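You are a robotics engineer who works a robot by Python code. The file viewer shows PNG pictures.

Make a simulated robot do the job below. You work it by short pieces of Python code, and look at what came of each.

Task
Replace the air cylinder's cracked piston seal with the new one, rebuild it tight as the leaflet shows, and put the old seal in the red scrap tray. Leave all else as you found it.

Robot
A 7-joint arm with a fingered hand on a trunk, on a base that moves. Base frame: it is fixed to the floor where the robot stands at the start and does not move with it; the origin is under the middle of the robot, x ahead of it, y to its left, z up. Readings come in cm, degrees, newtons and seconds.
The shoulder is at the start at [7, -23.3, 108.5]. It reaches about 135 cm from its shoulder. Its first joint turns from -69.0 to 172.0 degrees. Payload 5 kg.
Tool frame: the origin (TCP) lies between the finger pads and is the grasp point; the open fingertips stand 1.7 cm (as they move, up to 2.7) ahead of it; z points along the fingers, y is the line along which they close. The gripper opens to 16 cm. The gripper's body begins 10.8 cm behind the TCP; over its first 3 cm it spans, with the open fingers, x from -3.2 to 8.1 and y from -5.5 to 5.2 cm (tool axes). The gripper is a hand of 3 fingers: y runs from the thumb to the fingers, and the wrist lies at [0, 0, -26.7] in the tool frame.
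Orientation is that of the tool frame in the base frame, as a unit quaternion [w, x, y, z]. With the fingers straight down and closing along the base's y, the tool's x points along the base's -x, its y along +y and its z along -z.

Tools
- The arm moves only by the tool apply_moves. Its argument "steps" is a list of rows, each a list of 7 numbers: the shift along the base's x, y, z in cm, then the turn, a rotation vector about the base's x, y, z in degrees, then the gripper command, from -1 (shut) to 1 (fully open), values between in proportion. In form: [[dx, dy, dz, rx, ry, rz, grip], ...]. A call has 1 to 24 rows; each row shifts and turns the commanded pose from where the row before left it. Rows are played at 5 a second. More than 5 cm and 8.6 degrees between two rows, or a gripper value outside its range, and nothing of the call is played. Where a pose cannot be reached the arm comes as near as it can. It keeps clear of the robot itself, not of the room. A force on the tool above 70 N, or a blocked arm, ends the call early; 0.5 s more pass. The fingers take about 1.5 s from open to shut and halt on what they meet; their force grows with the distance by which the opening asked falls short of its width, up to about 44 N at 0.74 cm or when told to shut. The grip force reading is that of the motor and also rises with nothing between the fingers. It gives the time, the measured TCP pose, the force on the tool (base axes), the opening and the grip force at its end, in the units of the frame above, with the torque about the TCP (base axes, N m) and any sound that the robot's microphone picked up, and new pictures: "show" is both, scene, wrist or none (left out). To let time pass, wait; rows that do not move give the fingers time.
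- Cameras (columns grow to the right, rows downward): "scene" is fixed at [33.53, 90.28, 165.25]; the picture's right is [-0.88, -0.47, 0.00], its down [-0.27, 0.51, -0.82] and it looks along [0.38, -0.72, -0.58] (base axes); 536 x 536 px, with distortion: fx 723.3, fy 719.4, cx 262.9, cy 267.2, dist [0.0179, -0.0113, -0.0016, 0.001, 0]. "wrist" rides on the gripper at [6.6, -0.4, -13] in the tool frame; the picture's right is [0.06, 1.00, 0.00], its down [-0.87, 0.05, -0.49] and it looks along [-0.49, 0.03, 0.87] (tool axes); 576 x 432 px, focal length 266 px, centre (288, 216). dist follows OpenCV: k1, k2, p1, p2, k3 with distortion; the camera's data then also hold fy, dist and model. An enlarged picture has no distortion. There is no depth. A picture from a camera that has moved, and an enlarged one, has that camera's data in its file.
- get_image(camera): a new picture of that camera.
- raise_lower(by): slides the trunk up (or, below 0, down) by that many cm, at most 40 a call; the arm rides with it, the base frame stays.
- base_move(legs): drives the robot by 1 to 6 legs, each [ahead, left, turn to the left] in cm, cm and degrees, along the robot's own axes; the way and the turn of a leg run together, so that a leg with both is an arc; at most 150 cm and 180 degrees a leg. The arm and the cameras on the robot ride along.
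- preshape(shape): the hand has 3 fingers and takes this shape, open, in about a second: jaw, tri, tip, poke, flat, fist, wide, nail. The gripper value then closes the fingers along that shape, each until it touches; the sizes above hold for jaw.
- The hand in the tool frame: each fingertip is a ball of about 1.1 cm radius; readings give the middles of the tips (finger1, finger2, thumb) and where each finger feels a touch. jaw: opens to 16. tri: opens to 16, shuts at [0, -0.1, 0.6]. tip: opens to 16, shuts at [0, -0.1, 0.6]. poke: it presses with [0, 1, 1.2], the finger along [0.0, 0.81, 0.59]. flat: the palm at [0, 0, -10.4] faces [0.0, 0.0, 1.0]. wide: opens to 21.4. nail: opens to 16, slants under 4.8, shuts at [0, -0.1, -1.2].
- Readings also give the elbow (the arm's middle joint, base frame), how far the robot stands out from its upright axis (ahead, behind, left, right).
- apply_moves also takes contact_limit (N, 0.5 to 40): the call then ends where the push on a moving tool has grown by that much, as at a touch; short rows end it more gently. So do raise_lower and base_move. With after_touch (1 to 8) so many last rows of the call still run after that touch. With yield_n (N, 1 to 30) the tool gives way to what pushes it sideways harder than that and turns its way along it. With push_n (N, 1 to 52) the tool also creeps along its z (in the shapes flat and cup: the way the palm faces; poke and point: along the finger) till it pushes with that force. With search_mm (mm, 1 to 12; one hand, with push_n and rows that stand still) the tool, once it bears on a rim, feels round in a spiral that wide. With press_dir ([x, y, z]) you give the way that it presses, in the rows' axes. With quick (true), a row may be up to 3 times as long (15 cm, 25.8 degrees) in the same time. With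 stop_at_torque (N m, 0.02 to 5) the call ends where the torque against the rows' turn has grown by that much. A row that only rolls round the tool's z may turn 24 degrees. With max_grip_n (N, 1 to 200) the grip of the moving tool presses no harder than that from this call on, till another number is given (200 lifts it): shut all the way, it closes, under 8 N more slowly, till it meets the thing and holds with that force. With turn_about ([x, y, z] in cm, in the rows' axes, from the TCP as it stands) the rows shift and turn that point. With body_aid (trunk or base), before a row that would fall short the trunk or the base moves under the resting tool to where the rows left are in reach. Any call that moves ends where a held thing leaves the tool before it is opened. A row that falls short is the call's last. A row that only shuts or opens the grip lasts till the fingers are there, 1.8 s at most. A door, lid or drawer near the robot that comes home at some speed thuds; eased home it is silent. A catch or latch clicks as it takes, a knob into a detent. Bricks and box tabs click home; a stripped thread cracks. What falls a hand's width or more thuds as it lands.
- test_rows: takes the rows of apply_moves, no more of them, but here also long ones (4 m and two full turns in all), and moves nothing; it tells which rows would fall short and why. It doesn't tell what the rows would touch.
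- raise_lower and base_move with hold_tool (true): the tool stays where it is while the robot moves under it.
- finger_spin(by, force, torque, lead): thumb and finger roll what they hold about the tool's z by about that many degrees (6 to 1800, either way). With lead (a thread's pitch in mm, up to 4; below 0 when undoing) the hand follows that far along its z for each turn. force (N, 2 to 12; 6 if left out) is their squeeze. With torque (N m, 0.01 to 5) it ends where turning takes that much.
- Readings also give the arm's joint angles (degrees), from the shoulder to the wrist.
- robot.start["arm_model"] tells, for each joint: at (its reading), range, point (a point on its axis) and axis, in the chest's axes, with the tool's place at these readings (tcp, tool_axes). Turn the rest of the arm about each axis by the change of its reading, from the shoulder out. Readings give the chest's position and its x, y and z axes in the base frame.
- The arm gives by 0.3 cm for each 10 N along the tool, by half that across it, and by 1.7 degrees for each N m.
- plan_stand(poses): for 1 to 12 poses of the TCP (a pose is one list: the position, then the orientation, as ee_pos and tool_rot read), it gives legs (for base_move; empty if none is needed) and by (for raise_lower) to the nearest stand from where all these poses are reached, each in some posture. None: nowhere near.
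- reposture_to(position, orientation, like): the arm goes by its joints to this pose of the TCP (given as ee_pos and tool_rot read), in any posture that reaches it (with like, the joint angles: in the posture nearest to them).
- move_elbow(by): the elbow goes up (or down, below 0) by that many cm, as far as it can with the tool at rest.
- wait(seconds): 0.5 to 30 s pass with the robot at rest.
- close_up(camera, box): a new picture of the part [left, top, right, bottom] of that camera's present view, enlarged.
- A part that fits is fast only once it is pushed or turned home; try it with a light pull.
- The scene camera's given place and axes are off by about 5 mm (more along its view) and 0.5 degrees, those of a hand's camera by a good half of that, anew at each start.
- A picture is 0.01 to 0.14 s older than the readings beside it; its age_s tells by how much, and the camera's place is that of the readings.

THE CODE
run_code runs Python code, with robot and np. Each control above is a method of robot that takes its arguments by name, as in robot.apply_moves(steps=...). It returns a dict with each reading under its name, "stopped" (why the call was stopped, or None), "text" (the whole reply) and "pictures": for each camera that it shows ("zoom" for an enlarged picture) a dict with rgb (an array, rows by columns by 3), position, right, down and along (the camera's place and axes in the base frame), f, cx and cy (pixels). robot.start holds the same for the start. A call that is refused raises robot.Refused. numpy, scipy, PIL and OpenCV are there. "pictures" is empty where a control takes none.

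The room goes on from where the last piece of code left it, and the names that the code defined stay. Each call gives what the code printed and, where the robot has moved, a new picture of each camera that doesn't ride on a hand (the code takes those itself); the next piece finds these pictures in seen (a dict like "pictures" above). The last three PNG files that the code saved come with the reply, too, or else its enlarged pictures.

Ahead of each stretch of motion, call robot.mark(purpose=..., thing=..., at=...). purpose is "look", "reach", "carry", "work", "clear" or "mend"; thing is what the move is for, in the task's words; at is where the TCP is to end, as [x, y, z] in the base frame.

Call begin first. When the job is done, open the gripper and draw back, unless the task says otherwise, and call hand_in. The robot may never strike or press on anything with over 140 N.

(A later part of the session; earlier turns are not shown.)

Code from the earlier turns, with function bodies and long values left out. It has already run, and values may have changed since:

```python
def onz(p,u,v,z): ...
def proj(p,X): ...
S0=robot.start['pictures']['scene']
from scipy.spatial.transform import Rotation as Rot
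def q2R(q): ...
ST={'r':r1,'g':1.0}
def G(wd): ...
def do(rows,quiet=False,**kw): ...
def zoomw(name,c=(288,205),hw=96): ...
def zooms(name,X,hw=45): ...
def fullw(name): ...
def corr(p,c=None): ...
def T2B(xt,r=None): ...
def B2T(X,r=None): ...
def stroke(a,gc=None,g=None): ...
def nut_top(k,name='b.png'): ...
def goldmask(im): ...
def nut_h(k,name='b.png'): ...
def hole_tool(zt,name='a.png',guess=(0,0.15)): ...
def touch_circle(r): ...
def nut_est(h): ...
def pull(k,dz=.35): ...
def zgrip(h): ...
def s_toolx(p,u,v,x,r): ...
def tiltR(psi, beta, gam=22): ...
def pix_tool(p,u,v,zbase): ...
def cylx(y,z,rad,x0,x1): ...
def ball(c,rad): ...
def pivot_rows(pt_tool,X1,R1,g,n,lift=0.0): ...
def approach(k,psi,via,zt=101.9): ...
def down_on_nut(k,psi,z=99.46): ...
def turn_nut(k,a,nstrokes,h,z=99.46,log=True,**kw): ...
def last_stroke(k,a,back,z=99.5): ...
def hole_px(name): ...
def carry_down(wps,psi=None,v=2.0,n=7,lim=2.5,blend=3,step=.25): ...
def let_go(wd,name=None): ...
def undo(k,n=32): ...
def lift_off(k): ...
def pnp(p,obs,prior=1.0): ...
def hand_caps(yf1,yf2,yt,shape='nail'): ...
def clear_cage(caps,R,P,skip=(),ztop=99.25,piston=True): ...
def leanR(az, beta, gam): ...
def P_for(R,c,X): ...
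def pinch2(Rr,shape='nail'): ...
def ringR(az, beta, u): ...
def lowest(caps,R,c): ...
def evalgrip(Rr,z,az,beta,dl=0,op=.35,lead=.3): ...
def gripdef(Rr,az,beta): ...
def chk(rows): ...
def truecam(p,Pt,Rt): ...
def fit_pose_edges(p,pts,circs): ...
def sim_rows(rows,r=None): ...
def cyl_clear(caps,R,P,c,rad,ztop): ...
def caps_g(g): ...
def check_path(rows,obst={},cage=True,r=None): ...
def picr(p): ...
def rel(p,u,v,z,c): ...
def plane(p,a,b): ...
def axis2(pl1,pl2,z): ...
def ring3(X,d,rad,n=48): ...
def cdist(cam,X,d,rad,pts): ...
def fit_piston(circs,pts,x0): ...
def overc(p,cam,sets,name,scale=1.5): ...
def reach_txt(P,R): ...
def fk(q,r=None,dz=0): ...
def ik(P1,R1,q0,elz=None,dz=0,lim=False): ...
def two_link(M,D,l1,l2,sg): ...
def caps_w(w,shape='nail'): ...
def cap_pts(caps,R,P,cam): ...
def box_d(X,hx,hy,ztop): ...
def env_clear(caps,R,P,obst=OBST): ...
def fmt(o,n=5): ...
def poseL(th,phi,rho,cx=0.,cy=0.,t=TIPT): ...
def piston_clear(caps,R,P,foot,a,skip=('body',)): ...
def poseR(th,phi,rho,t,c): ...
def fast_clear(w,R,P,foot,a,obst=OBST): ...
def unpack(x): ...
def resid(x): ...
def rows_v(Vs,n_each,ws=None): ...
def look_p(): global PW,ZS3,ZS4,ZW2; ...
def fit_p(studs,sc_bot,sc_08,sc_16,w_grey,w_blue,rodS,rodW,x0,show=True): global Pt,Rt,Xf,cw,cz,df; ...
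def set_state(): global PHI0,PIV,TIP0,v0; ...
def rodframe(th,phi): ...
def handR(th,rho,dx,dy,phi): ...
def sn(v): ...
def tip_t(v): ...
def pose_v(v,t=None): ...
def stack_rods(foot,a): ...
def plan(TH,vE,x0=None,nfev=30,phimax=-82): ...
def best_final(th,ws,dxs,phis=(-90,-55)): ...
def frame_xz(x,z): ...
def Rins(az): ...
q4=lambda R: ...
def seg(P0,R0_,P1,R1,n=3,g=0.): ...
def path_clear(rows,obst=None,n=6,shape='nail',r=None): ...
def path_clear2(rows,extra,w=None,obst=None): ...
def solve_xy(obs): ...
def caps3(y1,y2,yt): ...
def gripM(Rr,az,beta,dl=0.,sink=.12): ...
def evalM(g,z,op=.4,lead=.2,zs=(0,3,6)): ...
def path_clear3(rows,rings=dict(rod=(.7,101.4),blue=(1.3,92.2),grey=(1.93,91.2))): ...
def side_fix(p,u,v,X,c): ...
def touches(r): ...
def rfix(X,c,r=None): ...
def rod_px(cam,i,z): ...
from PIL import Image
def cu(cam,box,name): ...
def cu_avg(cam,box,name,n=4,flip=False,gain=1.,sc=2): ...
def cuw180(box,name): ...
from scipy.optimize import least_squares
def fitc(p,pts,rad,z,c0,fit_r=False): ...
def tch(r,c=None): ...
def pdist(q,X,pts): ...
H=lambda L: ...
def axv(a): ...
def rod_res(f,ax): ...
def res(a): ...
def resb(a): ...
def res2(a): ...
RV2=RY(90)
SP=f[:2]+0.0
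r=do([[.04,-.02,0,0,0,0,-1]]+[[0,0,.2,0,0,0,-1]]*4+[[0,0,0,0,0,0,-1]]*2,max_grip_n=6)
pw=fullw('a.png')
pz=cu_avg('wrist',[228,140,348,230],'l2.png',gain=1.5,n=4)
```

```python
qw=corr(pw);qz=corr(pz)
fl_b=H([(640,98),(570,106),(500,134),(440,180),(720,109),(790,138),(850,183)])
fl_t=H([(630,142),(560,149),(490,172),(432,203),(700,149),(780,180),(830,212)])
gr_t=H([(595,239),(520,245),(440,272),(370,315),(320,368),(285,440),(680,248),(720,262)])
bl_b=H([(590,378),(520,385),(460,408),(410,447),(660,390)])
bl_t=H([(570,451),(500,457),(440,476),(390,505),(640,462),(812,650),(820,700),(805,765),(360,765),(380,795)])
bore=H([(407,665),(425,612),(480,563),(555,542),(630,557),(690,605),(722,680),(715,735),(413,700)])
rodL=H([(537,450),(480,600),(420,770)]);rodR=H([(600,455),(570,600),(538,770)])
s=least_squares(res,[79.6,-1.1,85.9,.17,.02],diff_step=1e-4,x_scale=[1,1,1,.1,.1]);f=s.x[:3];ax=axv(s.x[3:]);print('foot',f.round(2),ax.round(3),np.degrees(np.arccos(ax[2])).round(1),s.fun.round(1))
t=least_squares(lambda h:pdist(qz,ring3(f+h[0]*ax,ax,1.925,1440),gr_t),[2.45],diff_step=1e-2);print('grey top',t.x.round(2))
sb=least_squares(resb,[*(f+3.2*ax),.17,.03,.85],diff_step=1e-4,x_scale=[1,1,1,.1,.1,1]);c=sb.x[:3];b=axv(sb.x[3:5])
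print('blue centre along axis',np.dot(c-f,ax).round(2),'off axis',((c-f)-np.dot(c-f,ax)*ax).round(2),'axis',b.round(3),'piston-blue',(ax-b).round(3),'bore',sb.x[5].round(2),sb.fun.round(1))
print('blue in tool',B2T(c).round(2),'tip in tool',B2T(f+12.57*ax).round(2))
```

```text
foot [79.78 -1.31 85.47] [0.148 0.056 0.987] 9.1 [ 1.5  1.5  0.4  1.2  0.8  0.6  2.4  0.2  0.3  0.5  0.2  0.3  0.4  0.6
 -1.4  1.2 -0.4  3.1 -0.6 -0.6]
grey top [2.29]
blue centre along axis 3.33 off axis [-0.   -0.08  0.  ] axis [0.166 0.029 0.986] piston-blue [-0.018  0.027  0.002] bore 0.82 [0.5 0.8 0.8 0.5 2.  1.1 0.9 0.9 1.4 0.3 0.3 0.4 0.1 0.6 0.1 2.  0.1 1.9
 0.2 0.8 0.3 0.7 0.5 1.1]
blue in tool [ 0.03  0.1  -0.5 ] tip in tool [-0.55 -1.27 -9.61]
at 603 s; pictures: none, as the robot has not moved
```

```python
robot.mark(purpose='reach',thing='blue ring',at=[80.05,-1.33,87.3])
r=do([[-.12,-.06,-.18,0,0,0,-1],[-.13,-.06,-.15,0,0,0,-1],[-.08,-.03,-.1,0,0,0,G(1.8)],[0,0,-.1,0,0,0,G(2.1)],[0,0,-.1,0,0,0,G(2.1)]]);tch(r,T2B([0,.2,0])[:2])
r=do([[0,0,-.13,0,0,0,G(2.1)]]*5,contact_limit=2.5);tch(r,T2B([0,.2,0])[:2])
pv=zoomw('a.png',c=(288,200),hw=60);Image.open('a.png').resize((1152,864),Image.LANCZOS).save('a.png');zooms('b.png',[80,-1.1,88],hw=16)
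```

```text
time=604.7 ee_pos=[80.17, -1.31, 87.57] force=[0.4, -0.6, -0.6] torque=[-0.01, -0.01, -0.01] gripper_width=2.07 finger_force=0.1 fingertips=[[1.48, 2.05, -1.28], [-1.46, 2.03, -1.19], [0.03, -2.35, -1.23]] yaw=89.8 tilt= [0.0, 0.0] q= [139.0, 60.0, -136.0, 112.0, -80.0, 19.0, -38.0] STOP= None {"joints allow a turn about the tool's z of": [210.0, -130.0]}
time=606.1 ee_pos=[80.09, -1.28, 87.21] force=[0.6, -0.7, 0.3] torque=[-0.02, 0.01, -0.01] gripper_width=2.11 finger_force=0.0 fingertips=[[1.48, 2.03, -1.14], [-1.5, 2.08, -1.17], [-0.01, -2.24, -1.37]] yaw=89.8 tilt= [0.0, 0.0] q= [138.0, 60.0, -136.0, 112.0, -80.0, 19.0, -38.0] STOP= stopped in row 4: the force on the tool changed by as much as was asked; the commanded pose now lies on the row's line, as far along as the tool got {"joints allow a turn about the tool's z of": [210.0, -130.0], 'stopped in row 4': "the force on the tool changed by as much as was asked; the commanded pose now lies on the row's line, as far along as the tool got"}
at 606 s; pictures: scene, a.png, b.png
```

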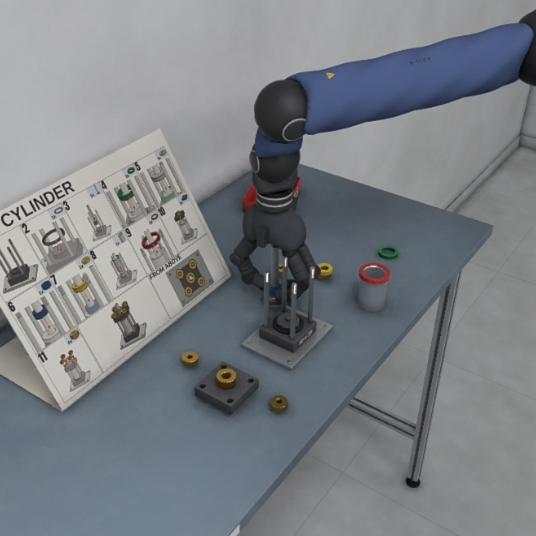

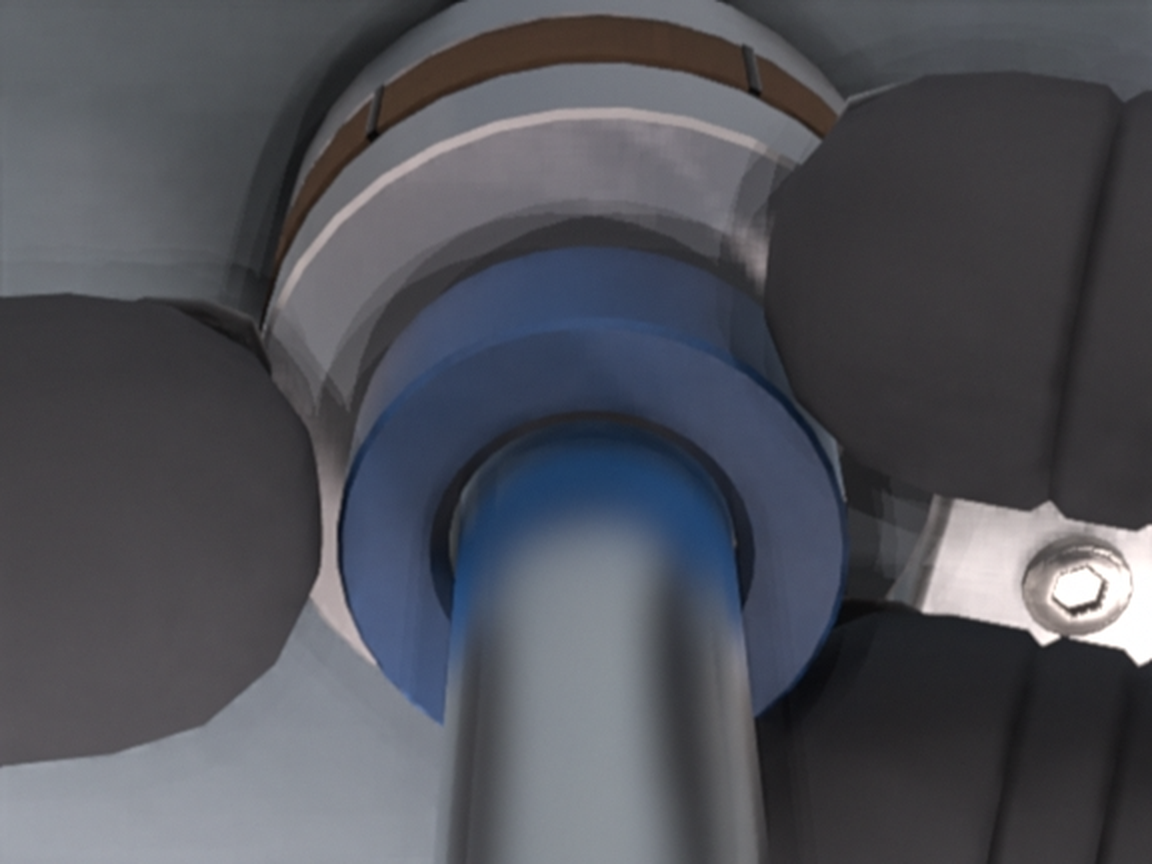

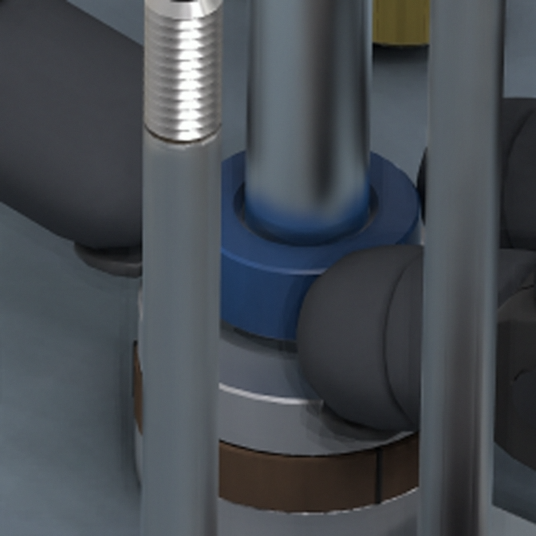

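```python
pv['r']=picr(pv)
bl_t=H([(338,540),(849,555),(600,317),(420,378),(775,385),(380,668),(800,685),(443,723),(757,717)])
cb,e=fitc(pv,bl_t,1.3,88.8,SP,True);ct=B2T([*cb[:2],88.8],pv['r']);print(cb.round(2),ct.round(2))
d=RV2.apply([ct[0]+.54,ct[1]-.02,0]);print(d.round(2))
robot.mark(purpose='reach',thing='blue ring',at=[float(x) for x in np.array(ST['r']['ee_pos'])+d+[0,0,.12]])
r=do([[0,0,.12,0,0,0,G(2.5)],[*(d*.5),0,0,0,G(2.5)],[*(d*.5),0,0,0,G(2.5)],[0,0,0,0,0,0,G(2.5)]],quiet=True)
SP=cb[:2].copy()
r=do([[0,0,0,0,0,0,G(1.0)]]*3,max_grip_n=28);tch(r)
pv=zoomw('a.png',c=(288,205),hw=60);Image.open('a.png').resize((1152,864),Image.LANCZOS).save('a.png');zooms('b.png',[80,-1.1,88],hw=16)
```

```text
[79.87 -1.55  1.27] [ 0.11  0.18 -1.57]
[-0.16 -0.65  0.  ]
time=608.0 ee_pos=[79.99, -2.06, 87.27] force=[1.0, -0.9, 0.1] torque=[0.02, 0.0, 0.0] gripper_width=1.46 finger_force=20.2 fingertips=[[1.48, 1.08, -1.61], [-1.48, 2.13, -1.23], [-0.02, -1.83, -1.37]] yaw=89.8 tilt= [0.0, 0.0] q= [139.0, 61.0, -136.0, 112.0, -81.0, 19.0, -39.0] STOP= None {'mean force': [0.0, 0.07, 1.06], 'touch': [[0.71, 0.67, -1.52], [-1.05, 1.4, -1.15], [-0.13, -0.9, -1.44]], "joints allow a turn about the tool's z of": [210.0, -130.0]}
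f1 r=1.34 z=88.79 tool [0.71, 0.67, -1.52] from centre [-0.77 -0.41  0.09]
f2 r=1.39 z=88.42 tool [-1.05, 1.4, -1.15] from centre [ 0.43 -0.73  0.08]
th r=1.09 z=88.71 tool [-0.13, -0.9, -1.44] from centre [-0.11  0.93 -0.07]
at 608 s; pictures: scene, a.png, b.png
```

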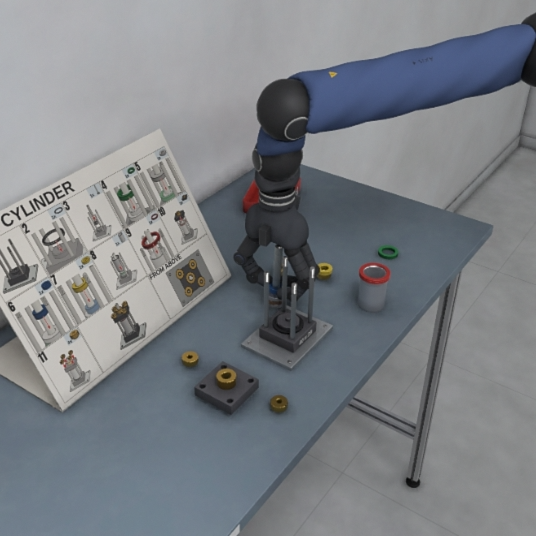

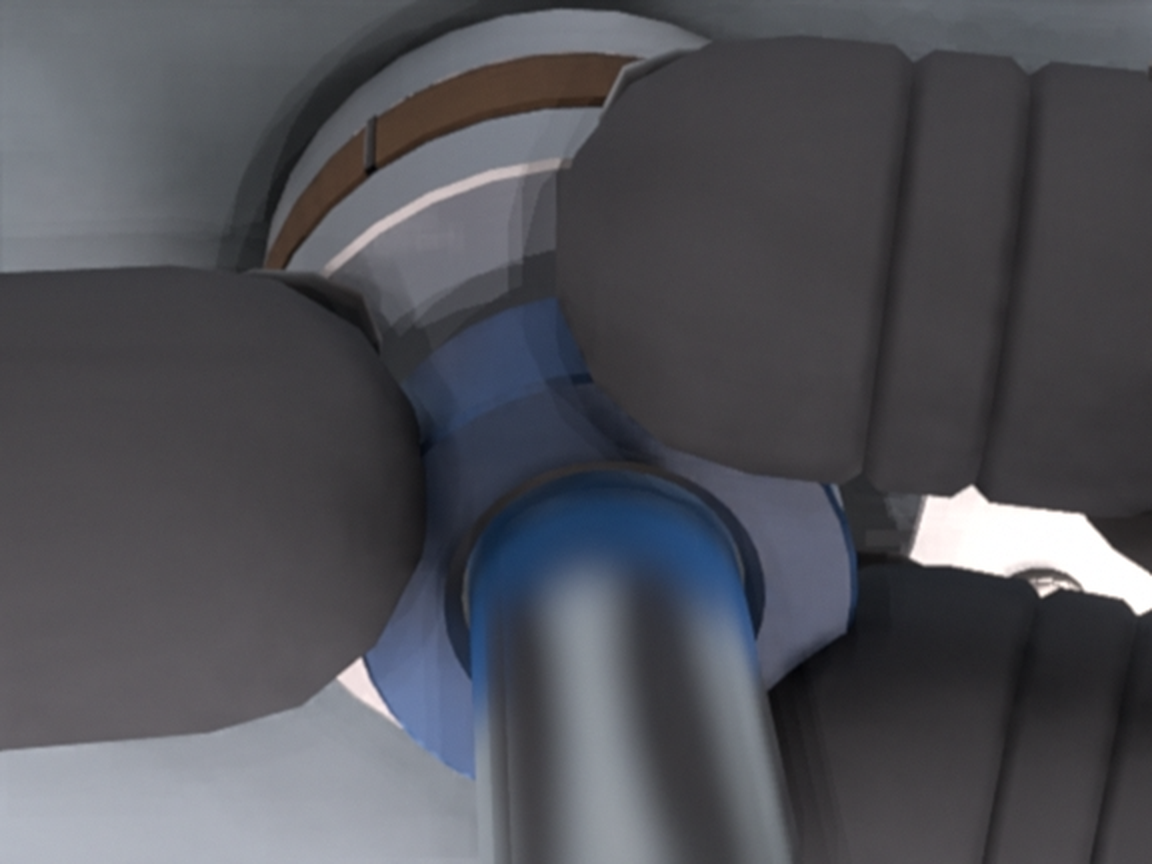

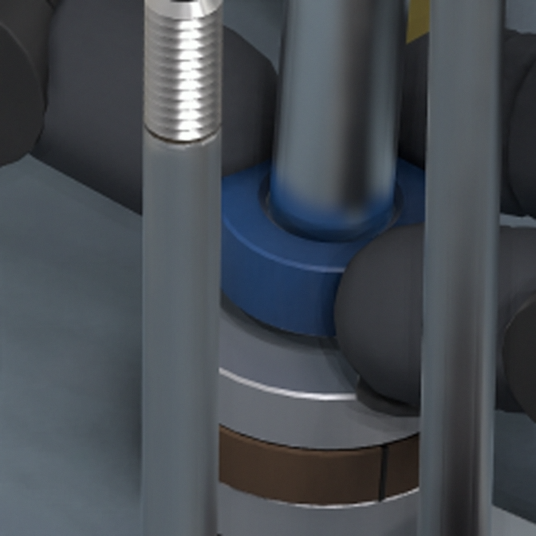

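```python
robot.mark(purpose='mend',thing='blue ring',at=[80.0,-2.06,87.3])
r=do([[0,0,0,0,0,0,G(2.5)],[0,0,0,0,0,0,G(2.5)],[0,0,0,0,0,0,G(1.65)],[0,0,0,0,0,0,G(1.65)],[0,0,0,0,0,0,G(1.65)]],max_grip_n=16);tch(r)
pv=zoomw('a.png',c=(288,205),hw=60);Image.open('a.png').resize((1152,864),Image.LANCZOS).save('a.png');zooms('b.png',[80,-1.1,88],hw=16)
```

```text
time=611.6 ee_pos=[79.99, -2.06, 87.22] force=[-1.3, -0.3, 0.9] torque=[0.01, -0.01, -0.02] gripper_width=1.66 finger_force=1.1 fingertips=[[1.56, 1.59, -1.19], [-1.48, 2.22, -1.19], [-0.04, -1.96, -1.32]] yaw=89.8 tilt= [0.0, 0.0] q= [139.0, 61.0, -136.0, 112.0, -81.0, 19.0, -39.0] STOP= None {'mean force': [0.19, -0.02, 0.63], 'touch': [None, [-1.13, 1.55, -0.88], [-0.07, -0.87, -1.38]], "joints allow a turn about the tool's z of": [210.0, -130.0]}
f2 r=1.56 z=88.10 tool [-1.13, 1.55, -0.88] from centre [ 0.35 -0.67  0.31]
th r=1.08 z=88.60 tool [-0.07, -0.87, -1.38] from centre [-0.03  1.09 -0.06]
at 612 s; pictures: scene, a.png, b.png
```

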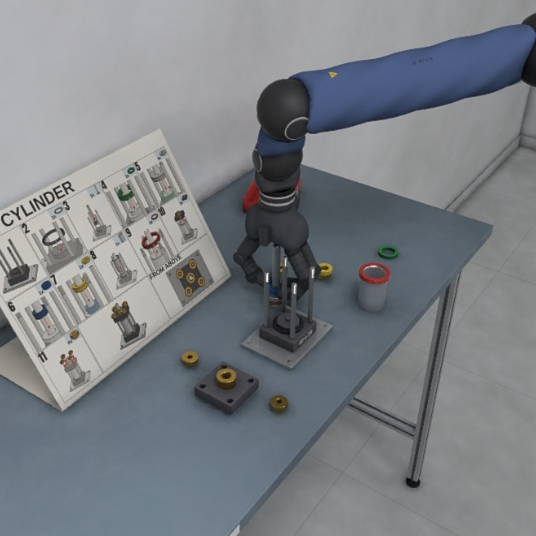

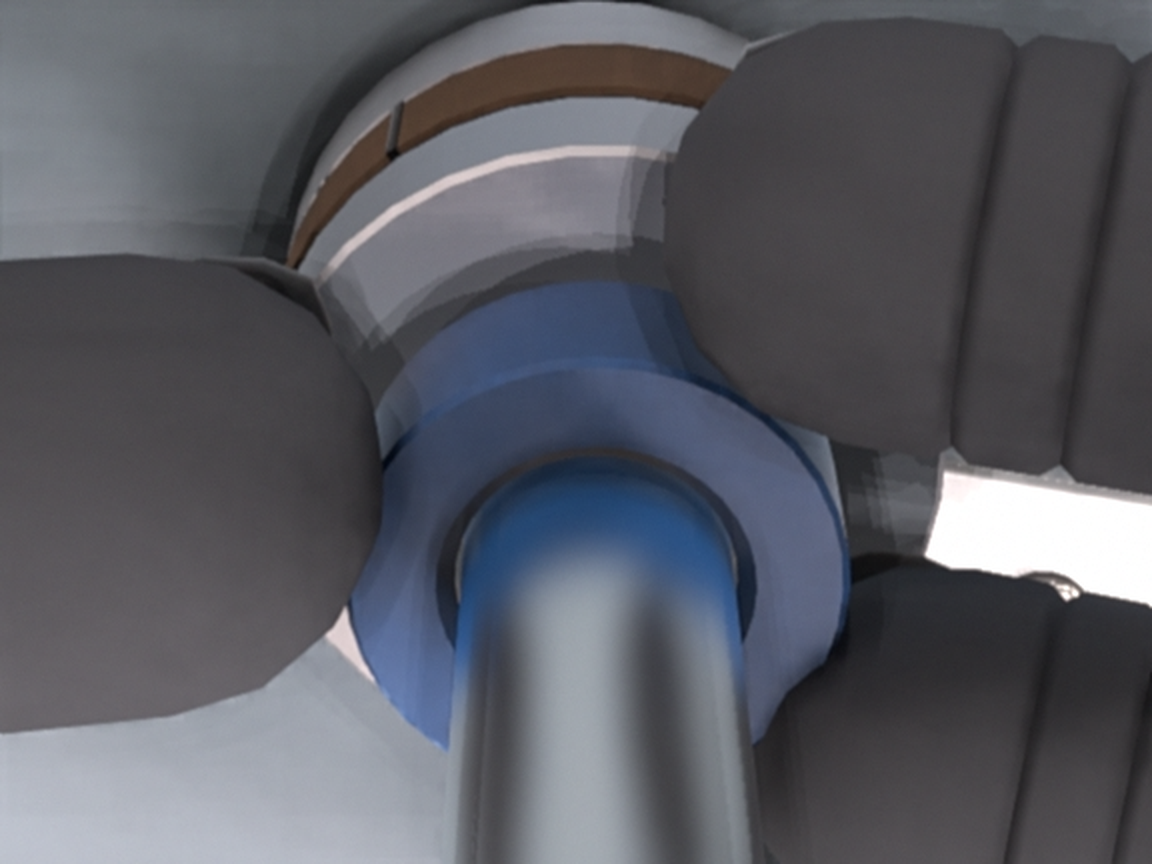

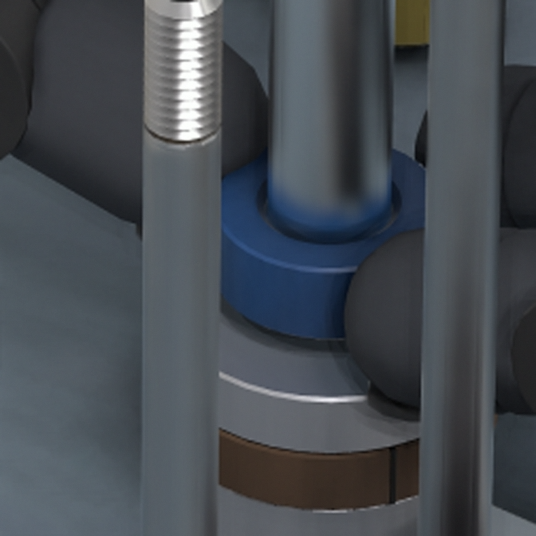

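```python
gL=G(1.28)
r=do([[0,0,0,0,0,0,gL]]*3,max_grip_n=15);tch(r)
pv=zoomw('a.png',c=(288,205),hw=60);zooms('b.png',[80,-1.1,88],hw=16)
```

```text
time=612.7 ee_pos=[80.02, -2.06, 87.2] force=[0.8, -0.2, 0.5] torque=[0.03, 0.01, -0.02] gripper_width=1.47 finger_force=10.5 fingertips=[[1.51, 1.3, -1.27], [-1.48, 2.22, -1.19], [0.0, -1.88, -1.42]] yaw=89.8 tilt= [0.0, 0.0] q= [139.0, 61.0, -136.0, 112.0, -81.0, 19.0, -39.0] STOP= None {'mean force': [-0.22, 0.25, 0.98], 'touch': [[0.61, 0.9, -1.29], [-0.96, 1.43, -1.06], [-0.1, -0.94, -1.34]], "joints allow a turn about the tool's z of": [210.0, -130.0]}
f1 r=1.35 z=88.49 tool [0.61, 0.9, -1.29] from centre [-0.9  -0.4  -0.02]
f2 r=1.36 z=88.26 tool [-0.96, 1.43, -1.06] from centre [ 0.52 -0.79  0.13]
th r=1.16 z=88.54 tool [-0.1, -0.94, -1.34] from centre [-0.1   0.94  0.08]
at 613 s; pictures: scene, a.png, b.png
```

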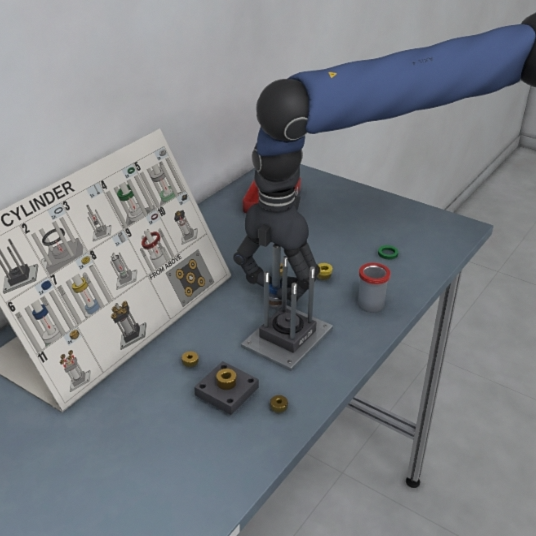

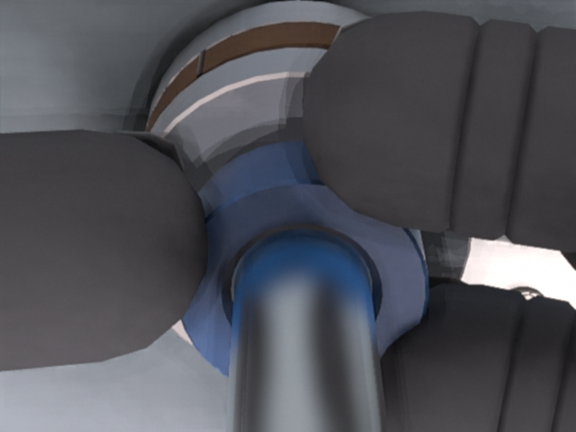

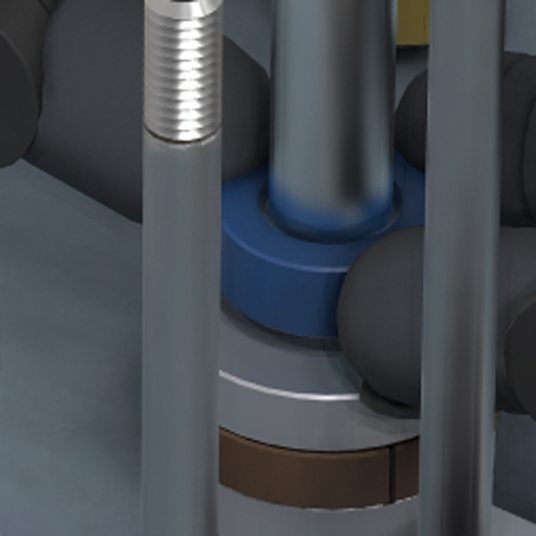

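```python
nW=np.array([-.358,-.934,0]);aW=np.array([.934,-.358,0]);pt=np.array([1.25,.66,-.22])
def lever_rows(pt,angs,dz,drag,g):
    R=q2R(ST['r']['tool_rot']);rows=[]
    for a,z,dg in zip(angs,dz,drag):
        R1=Rot.from_rotvec(aW*a,degrees=True)*R;d=np.array([0,0,z])-nW*dg-(R1.apply(pt)-R.apply(pt));rows.append([*d,*(aW*a),g]);R=R1
    return rows
rows=lever_rows(pt,[4.5,6,6,5.5],[-.2,-.17,-.06,0],[.08,.12,.12,.1],gL)
w={}
for P,R,g in sim_rows(rows):
    for k,x in env_clear(caps_w(1.5),R,P).items():
        if x[0]<w.get(k,(9,))[0]: w[k]=x
print(fmt(w,6))
robot.mark(purpose='work',thing='blue ring',at=[float(x) for x in np.array(ST['r']['ee_pos'])+np.array(rows)[:,:3].sum(0)])
if min(v[0] for v in w.values())>.4 and chk(rows):
    r=do(rows);tch(r)
    pv=zoomw('a.png',c=(288,205),hw=72);zooms('b.png',[80,-1.1,88],hw=20)
```

```text
table:f1n=1.50 block:f2K=1.97 D:f2K=2.01 plate:f2d=2.01 A:f2p=3.79 nutD:tK=5.44
time=614.0 ee_pos=[80.13, -1.59, 87.51] force=[-0.6, -1.0, 6.0] torque=[-0.1, 0.08, -0.01] gripper_width=1.44 finger_force=10.9 fingertips=[[1.49, 1.26, -1.45], [-1.45, 2.17, -1.26], [0.04, -1.73, -1.26]] yaw=88.5 tilt= [7.7, 19.7] q= [139.0, 77.0, -131.0, 113.0, -73.0, 21.0, -44.0] STOP= None {'touch': [[1.26, 1.14, -0.69], [-0.98, 1.52, -1.24], [-0.03, -0.84, -1.24]], "joints allow a turn about the tool's z of": [210.0, -120.0]}
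f1 r=1.71 z=87.57 tool [1.26, 1.14, -0.69] from centre [-0.23 -0.12  0.76]
f2 r=1.52 z=88.79 tool [-0.98, 1.52, -1.24] from centre [ 0.47 -0.65  0.02]
th r=1.03 z=88.79 tool [-0.03, -0.84, -1.24] from centre [-0.07  0.89  0.02]
at 614 s; pictures: scene, a.png, b.png
```

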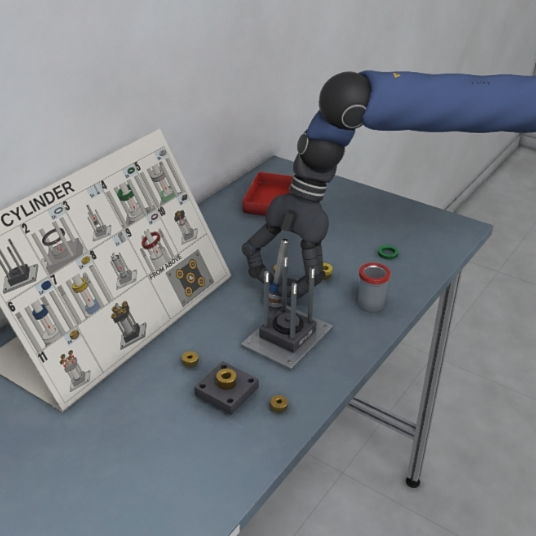

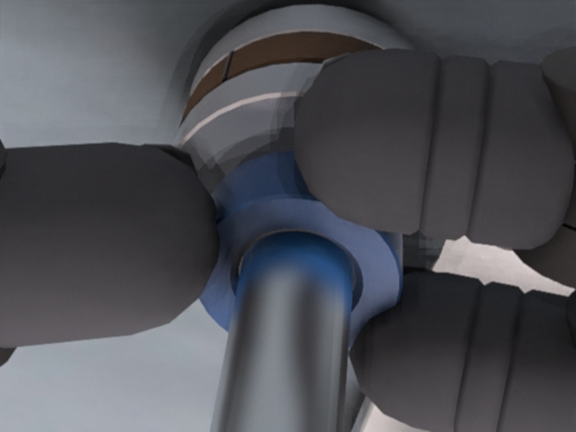

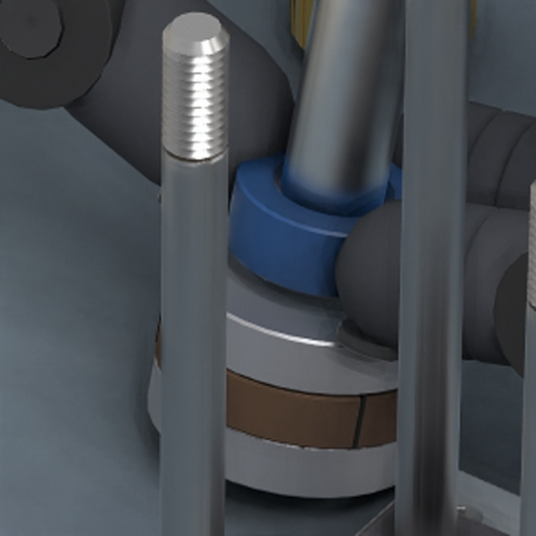

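```python
pw=fullw('a.png');pz=cu_avg('wrist',[228,140,348,230+15],'l2.png',gain=1.5,n=4);pz['r']=ST['r']
Image.open('a.png').resize((1152,864),Image.LANCZOS).save('a.png')
c=proj(S0,[80,-1.2,87.6])[0];ps=cu_avg('scene',[int(c[0]-17),int(c[1]-17),int(c[0]+17),int(c[1]+17)],'l1.png',gain=1.5,n=8)
```

```text
at 614 s; pictures: l2.png, a.png, l1.png
```

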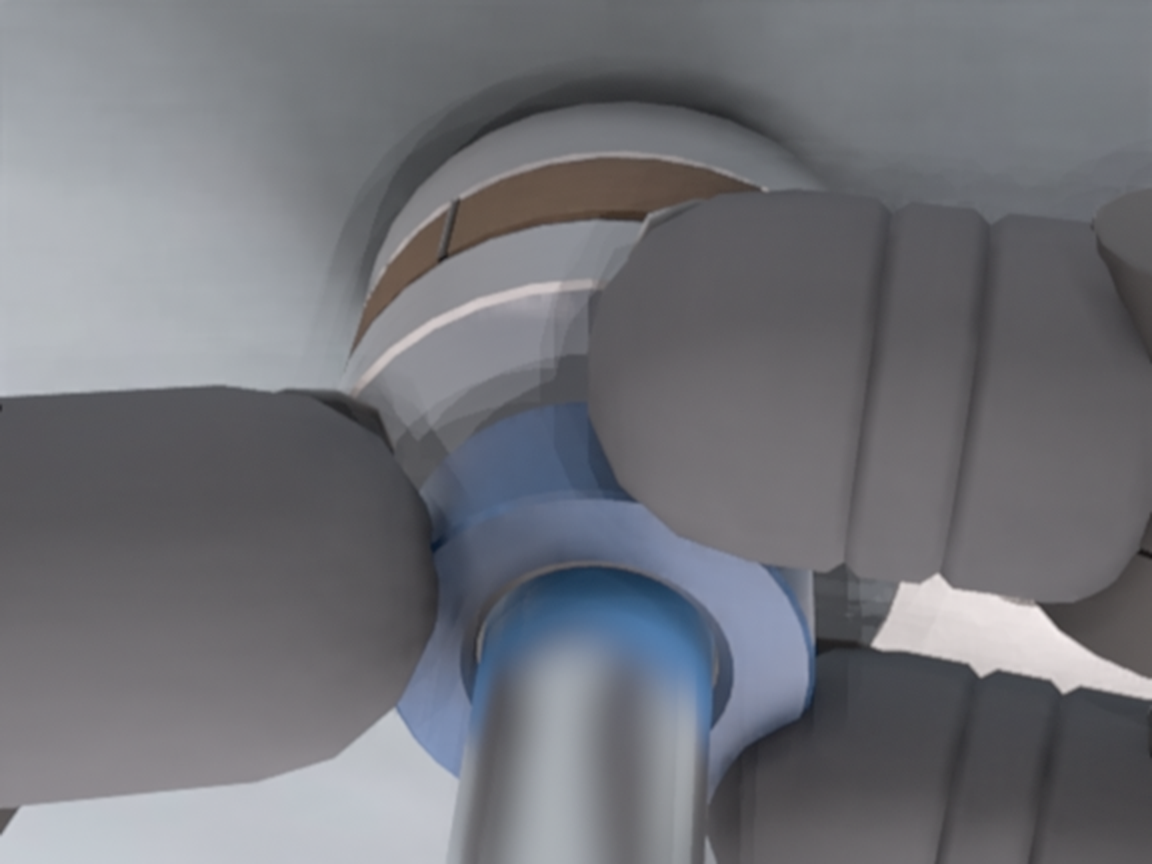

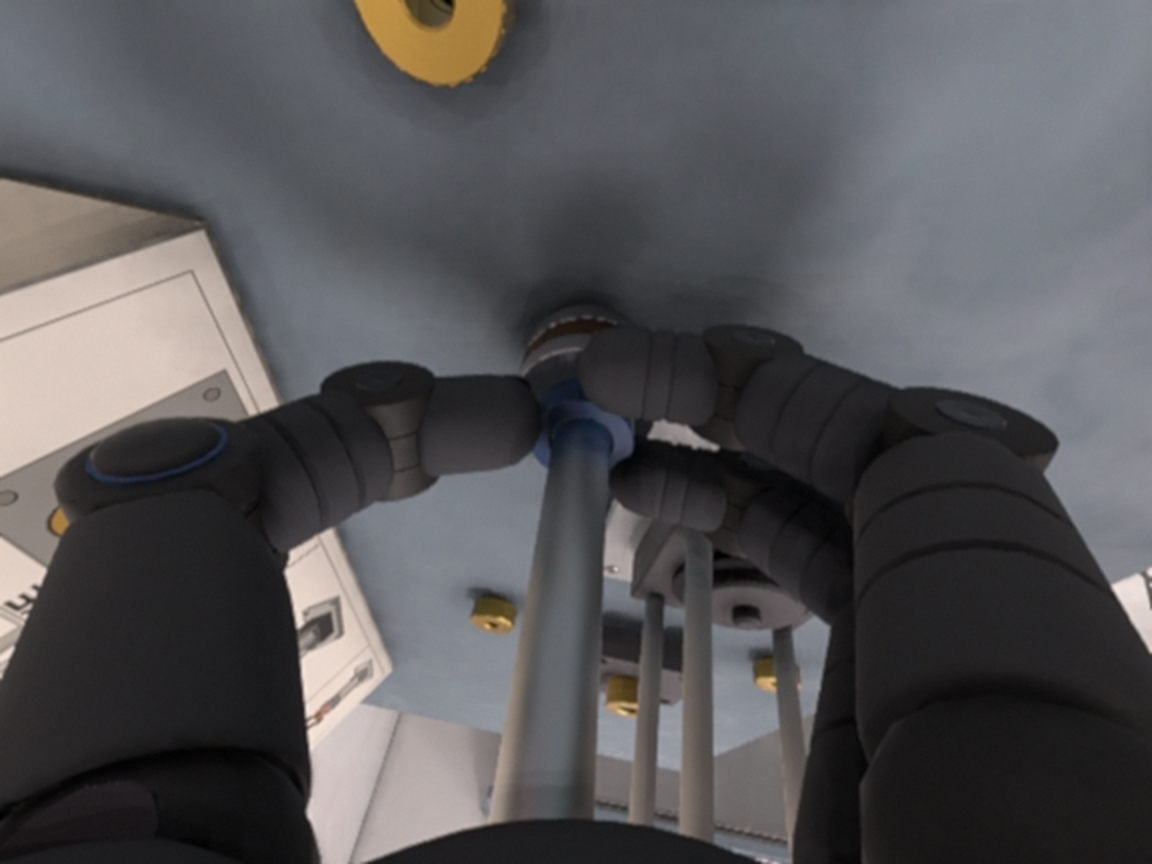

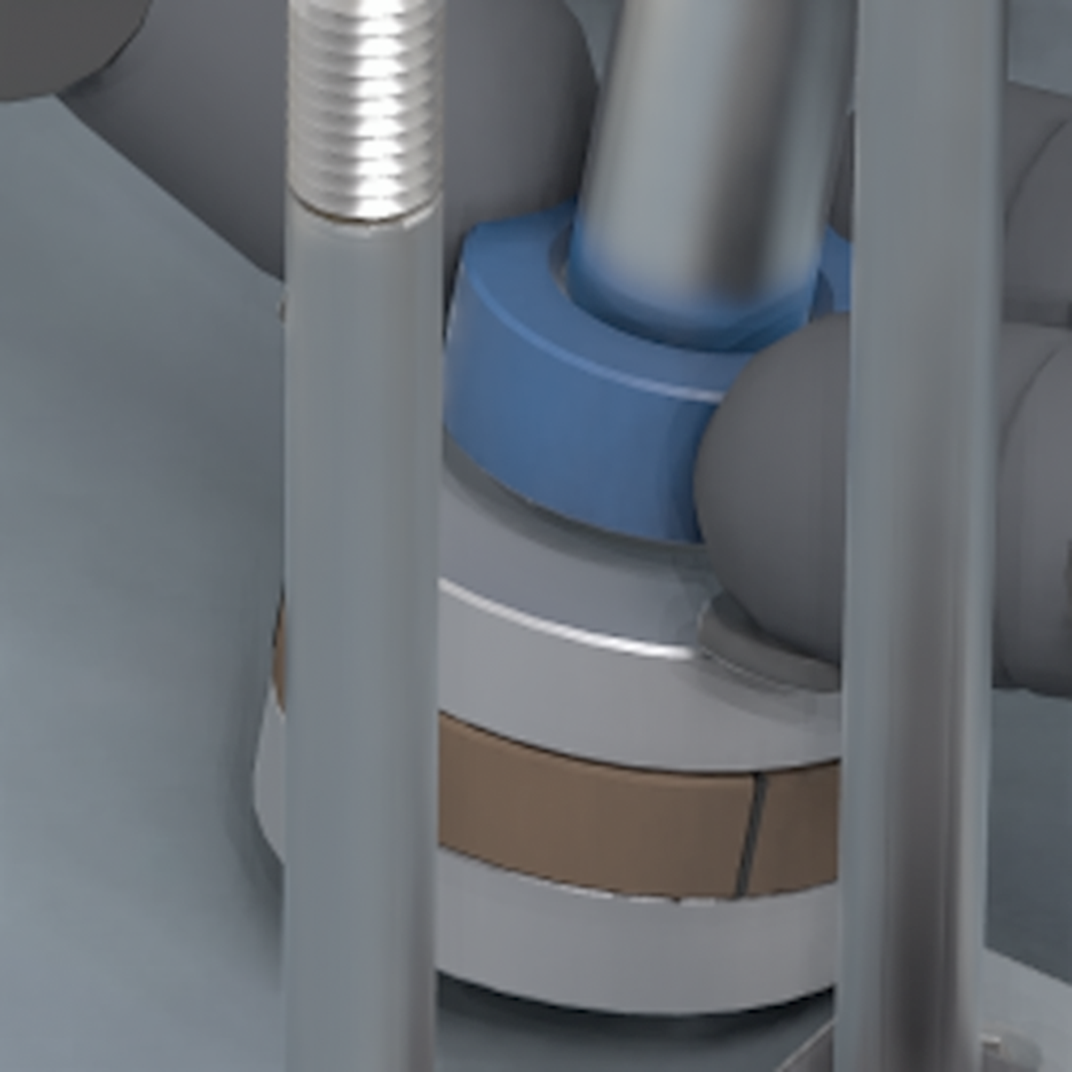

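```python
qw=corr(pw);qz=corr(pz)
fl_b=H([(625,101),(560,109),(500,130),(440,168),(390,230),(700,112),(760,140),(810,177)])
fl_t=H([(615,155),(550,163),(490,184),(420,228),(380,280),(690,166),(750,186)])
gr_t=H([(590,280),(520,287),(460,306),(400,343),(360,385)])
bl_b=H([(580,402),(530,409),(480,430),(440,467)])
bl_t=H([(600,491),(540,495),(480,516),(440,540),(815,650),(812,690),(800,605),(400,715),(455,773)])
bore=H([(460,660),(478,612),(530,575),(595,561),(660,575),(715,618),(733,670),(722,718),(467,700)])
rodL=H([(549,470),(522,640),(494,800)]);rodR=H([(610,475),(602,640),(594,800)])
s=least_squares(res,[80.2,-1,85.5,-.07,-.2],diff_step=1e-4,x_scale=[1,1,1,.1,.1]);f=s.x[:3];ax=axv(s.x[3:]);print('foot',f.round(2),ax.round(3),np.degrees(np.arccos(ax[2])).round(1),s.fun.round(1))
t=least_squares(lambda h:pdist(qz,ring3(f+h[0]*ax,ax,1.925,1440),gr_t),[2.45],diff_step=1e-2);print('grey top',t.x.round(2))
sb=least_squares(resb,[*(f+3.3*ax),*(ax[:2]/ax[2]),.85],diff_step=1e-4,x_scale=[1,1,1,.1,.1,1]);c=sb.x[:3];b=axv(sb.x[3:5])
print('blue centre along axis',np.dot(c-f,ax).round(2),'off axis',((c-f)-np.dot(c-f,ax)*ax).round(2),'piston-blue',(ax-b).round(3),sb.fun.round(1))
print('blue in tool',B2T(c).round(2),'foot in tool',B2T(f).round(2))
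# plate corner from the scene picture
p0=zooms('b.png',[77.5,0,85.5],hw=22)
```

```text
foot [79.9  -1.02 85.36] [-0.068 -0.169  0.983] 10.5 [ 1.5  0.7  0.2  0.3  0.4  1.   1.4  2.7  0.4  0.1  0.5  0.3  1.   0.2
  0.  -0.8 -1.1  0.9  2.8  0.2 -1.5]
grey top [2.32]
blue centre along axis 3.26 off axis [-0.01 -0.06 -0.01] piston-blue [0.005 0.013 0.003] [0.6 0.5 0.5 0.1 0.9 0.2 0.2 0.4 0.7 0.3 0.7 0.9 0.8 0.4 0.3 1.  0.3 0.2
 0.5 1.  0.6 1.4]
blue in tool [-0.32  0.31 -1.05] foot in tool [0.2  0.53 2.16]
at 614 s; pictures: b.png
```

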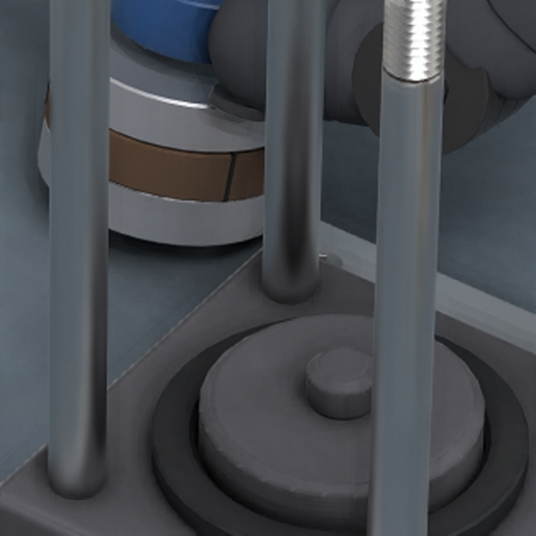

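```python
q0=corr(p0);E=[onz(q0,*p_,85.55) for p_ in [(325,218),(535,310)]];print(np.round(E,2))
def rigid_rows(poses,g):
    """poses: list of (R_world, translation) applied to the present hand pose about the origin"""
    P0=np.array(ST['r']['ee_pos']);R0_=q2R(ST['r']['tool_rot']);rows=[];Pp,Rp=P0,R0_
    for Rw,tw in poses:
        P=Rw.apply(P0)+tw;R=Rw*R0_;rows.append([*(P-Pp),*(R*Rp.inv()).as_rotvec(degrees=True),g]);Pp,Rp=P,R
    return rows
th0=np.arccos(ax[2]);av=np.cross(ax,[0,0,1.]);av/=np.linalg.norm(av)
W=np.array([f[:2],[79.7,-2.6],[78.6,-3.35],[76.35,-3.25]]);Lc=np.r_[0,np.cumsum(np.linalg.norm(np.diff(W,axis=0),axis=1))]
poses=[];n=8
for i in range(1,n+1):
    t=i/n;s_=.4*t+.6*(3*t*t-2*t**3);k=min(1,t/.3);Rw=Rot.from_euler('z',13*s_,degrees=True)*Rot.from_rotvec(av*th0*k)
    sp=np.clip((s_-.08)/.92,0,1)
    ft=np.array([np.interp(sp*Lc[-1],Lc,W[:,0]),np.interp(sp*Lc[-1],Lc,W[:,1]),f[2]-1.925*(np.sin(th0)-np.sin(th0*(1-k)))+.1*k])
    ft[:2]+=-ax[:2]/np.linalg.norm(ax[:2])*.03*k
    poses.append((Rw,ft-Rw.apply(f)))
rows=rigid_rows(poses,gL);w={}
for P,R,g in sim_rows(rows):
    for k,x in env_clear(caps_w(1.5),R,P).items():
        if x[0]<w.get(k,(9,))[0]: w[k]=x
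print(fmt(w,6))
robot.mark(purpose='carry',thing='piston with blue ring',at=[float(x) for x in np.array(ST['r']['ee_pos'])+np.array(rows)[:,:3].sum(0)])
if min(v[0] for v in w.values())>.4 and chk(rows):
    r=do(rows);tch(r,W[-1])
    pv=zoomw('a.png',c=(288,225),hw=96);zooms('b.png',[76.3,-3,88],hw=24)
```

```text
[[77.07 -1.04 85.55]
 [73.43 -0.55 85.55]]
table:f1n=1.74 D:f2K=2.05 block:f2d=2.07 plate:f2n=2.15 tube:f1p=2.74 ped:f1K=3.82
time=616.4 ee_pos=[76.82, -3.47, 87.48] force=[1.4, 0.4, 2.9] torque=[-0.05, 0.02, 0.06] gripper_width=1.18 finger_force=1.1 fingertips=[[1.54, 1.22, -1.32], [-1.52, 1.89, -1.18], [-0.03, -1.67, -1.41]] yaw=102.5 tilt= [1.7, 11.3] q= [140.0, 73.0, -131.0, 114.0, -82.0, 21.0, -56.0] STOP= None {'touch': [[1.29, 1.07, -0.38], None, [0.39, -0.86, -0.79]], "joints allow a turn about the tool's z of": [220.0, -110.0]}
f1 r=1.78 z=87.53 tool [1.29, 1.07, -0.38] from centre [-0.25 -0.15  0.94]
th r=1.48 z=88.24 tool [0.39, -0.86, -0.79] from centre [0.42 0.81 0.62]
at 617 s; pictures: scene, a.png, b.png
```

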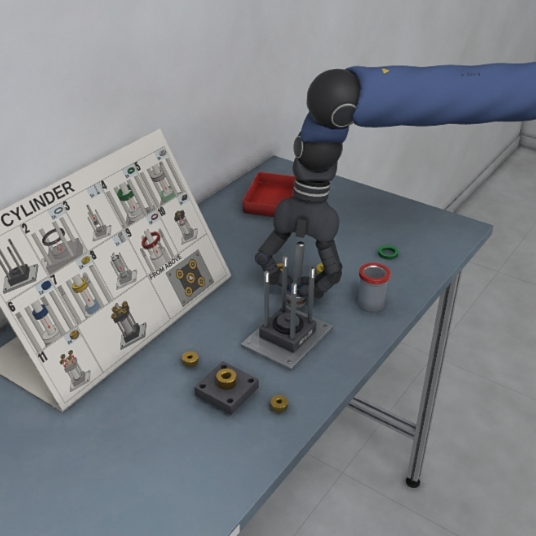

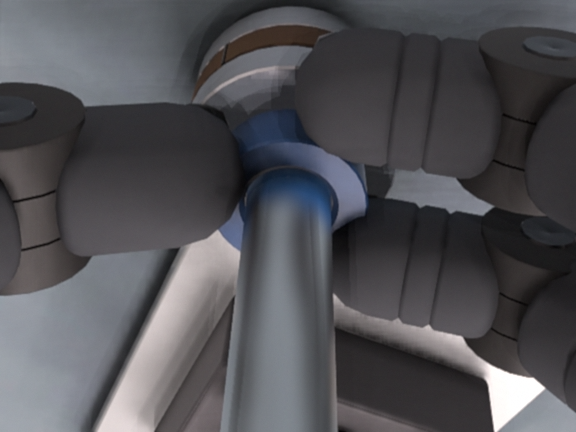

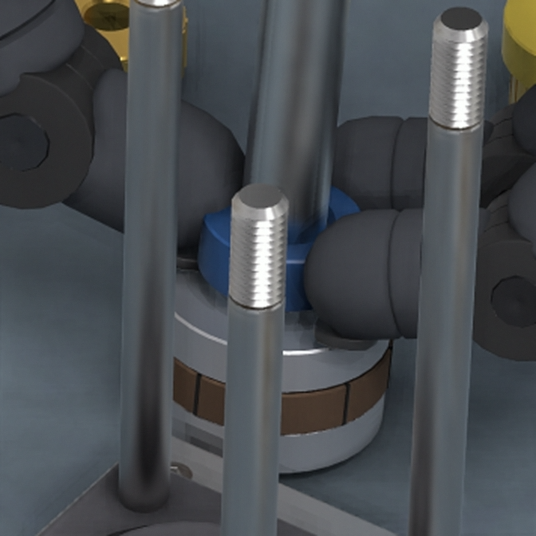

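```python
robot.mark(purpose='work',thing='blue ring',at=[77.0,-2.2,87.7])
r=do([[0,0,0,0,0,0,-1]]*2,max_grip_n=30);tch(r,W[-1])
pv=zoomw('a.png',c=(288,205),hw=60);zooms('b.png',[76.3,-3,88],hw=20)
```

```text
time=617.4 ee_pos=[76.8, -3.43, 87.22] force=[1.4, 0.7, 2.7] torque=[-0.05, 0.05, 0.05] gripper_width=0.84 finger_force=30.1 fingertips=[[1.51, 0.83, -1.49], [-1.46, 1.65, -1.25], [-0.02, -1.35, -1.5]] yaw=102.5 tilt= [1.7, 11.2] q= [140.0, 73.0, -131.0, 114.0, -82.0, 21.0, -56.0] STOP= None {'mean force': [1.32, 0.42, 3.54], 'touch': [[0.94, 0.58, -1.29], [-1.21, 1.42, -1.28], [0.02, -0.86, -1.48]], "joints allow a turn about the tool's z of": [220.0, -110.0]}
f1 r=1.46 z=88.27 tool [0.94, 0.58, -1.29] from centre [-0.57 -0.25  0.2 ]
f2 r=1.31 z=88.60 tool [-1.21, 1.42, -1.28] from centre [ 0.25 -0.23 -0.03]
th r=1.29 z=88.73 tool [0.02, -0.86, -1.48] from centre [0.04 0.49 0.02]
at 617 s; pictures: scene, a.png, b.png
```

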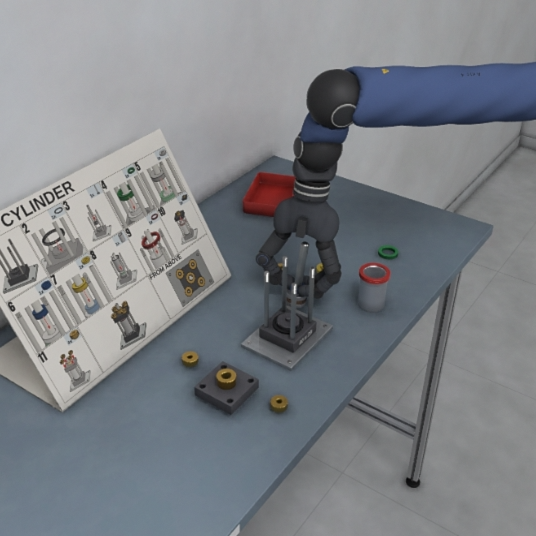

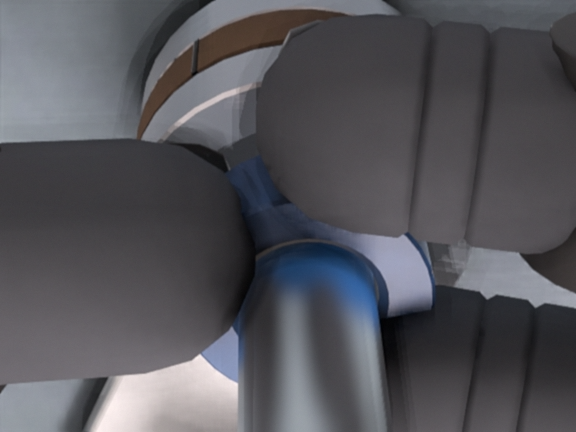

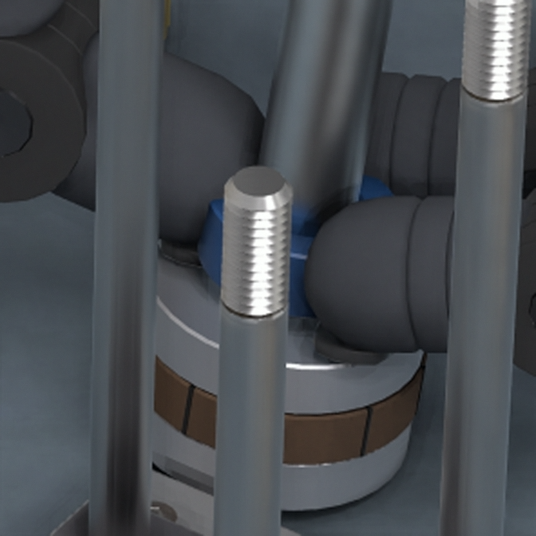

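```python
r=do([[.08,.28,.06,0,0,0,-1]]*2+[[.08,.28,.1,0,0,0,-1]]*3,contact_limit=20,max_grip_n=16);tch(r,W[-1])
pv=zoomw('a.png',c=(288,205),hw=72);zooms('b.png',[76.4,-2.6,88],hw=20)
```

```text
time=618.9 ee_pos=[76.94, -2.33, 87.8] force=[-1.2, -11.1, 5.3] torque=[-0.07, 0.03, 0.07] gripper_width=0.71 finger_force=15.6 fingertips=[[1.55, 0.86, -1.65], [-1.51, 1.8, -1.15], [0.01, -1.41, -1.32]] yaw=102.4 tilt= [1.6, 11.1] q= [139.0, 72.0, -131.0, 114.0, -81.0, 22.0, -55.0] STOP= None {'touch': [[1.22, 0.68, -1.06], [-1.29, 1.3, -1.05], [-0.15, -0.7, -1.25]], "joints allow a turn about the tool's z of": [220.0, -110.0]}
f1 r=0.62 z=88.57 tool [1.22, 0.68, -1.06] from centre [-0.33 -0.18  0.59]
f2 r=1.95 z=88.97 tool [-1.29, 1.3, -1.05] from centre [ 0.22 -0.5   0.1 ]
th r=1.55 z=89.10 tool [-0.15, -0.7, -1.25] from centre [-0.16  0.71  0.07]
at 619 s; pictures: scene, a.png, b.png
```

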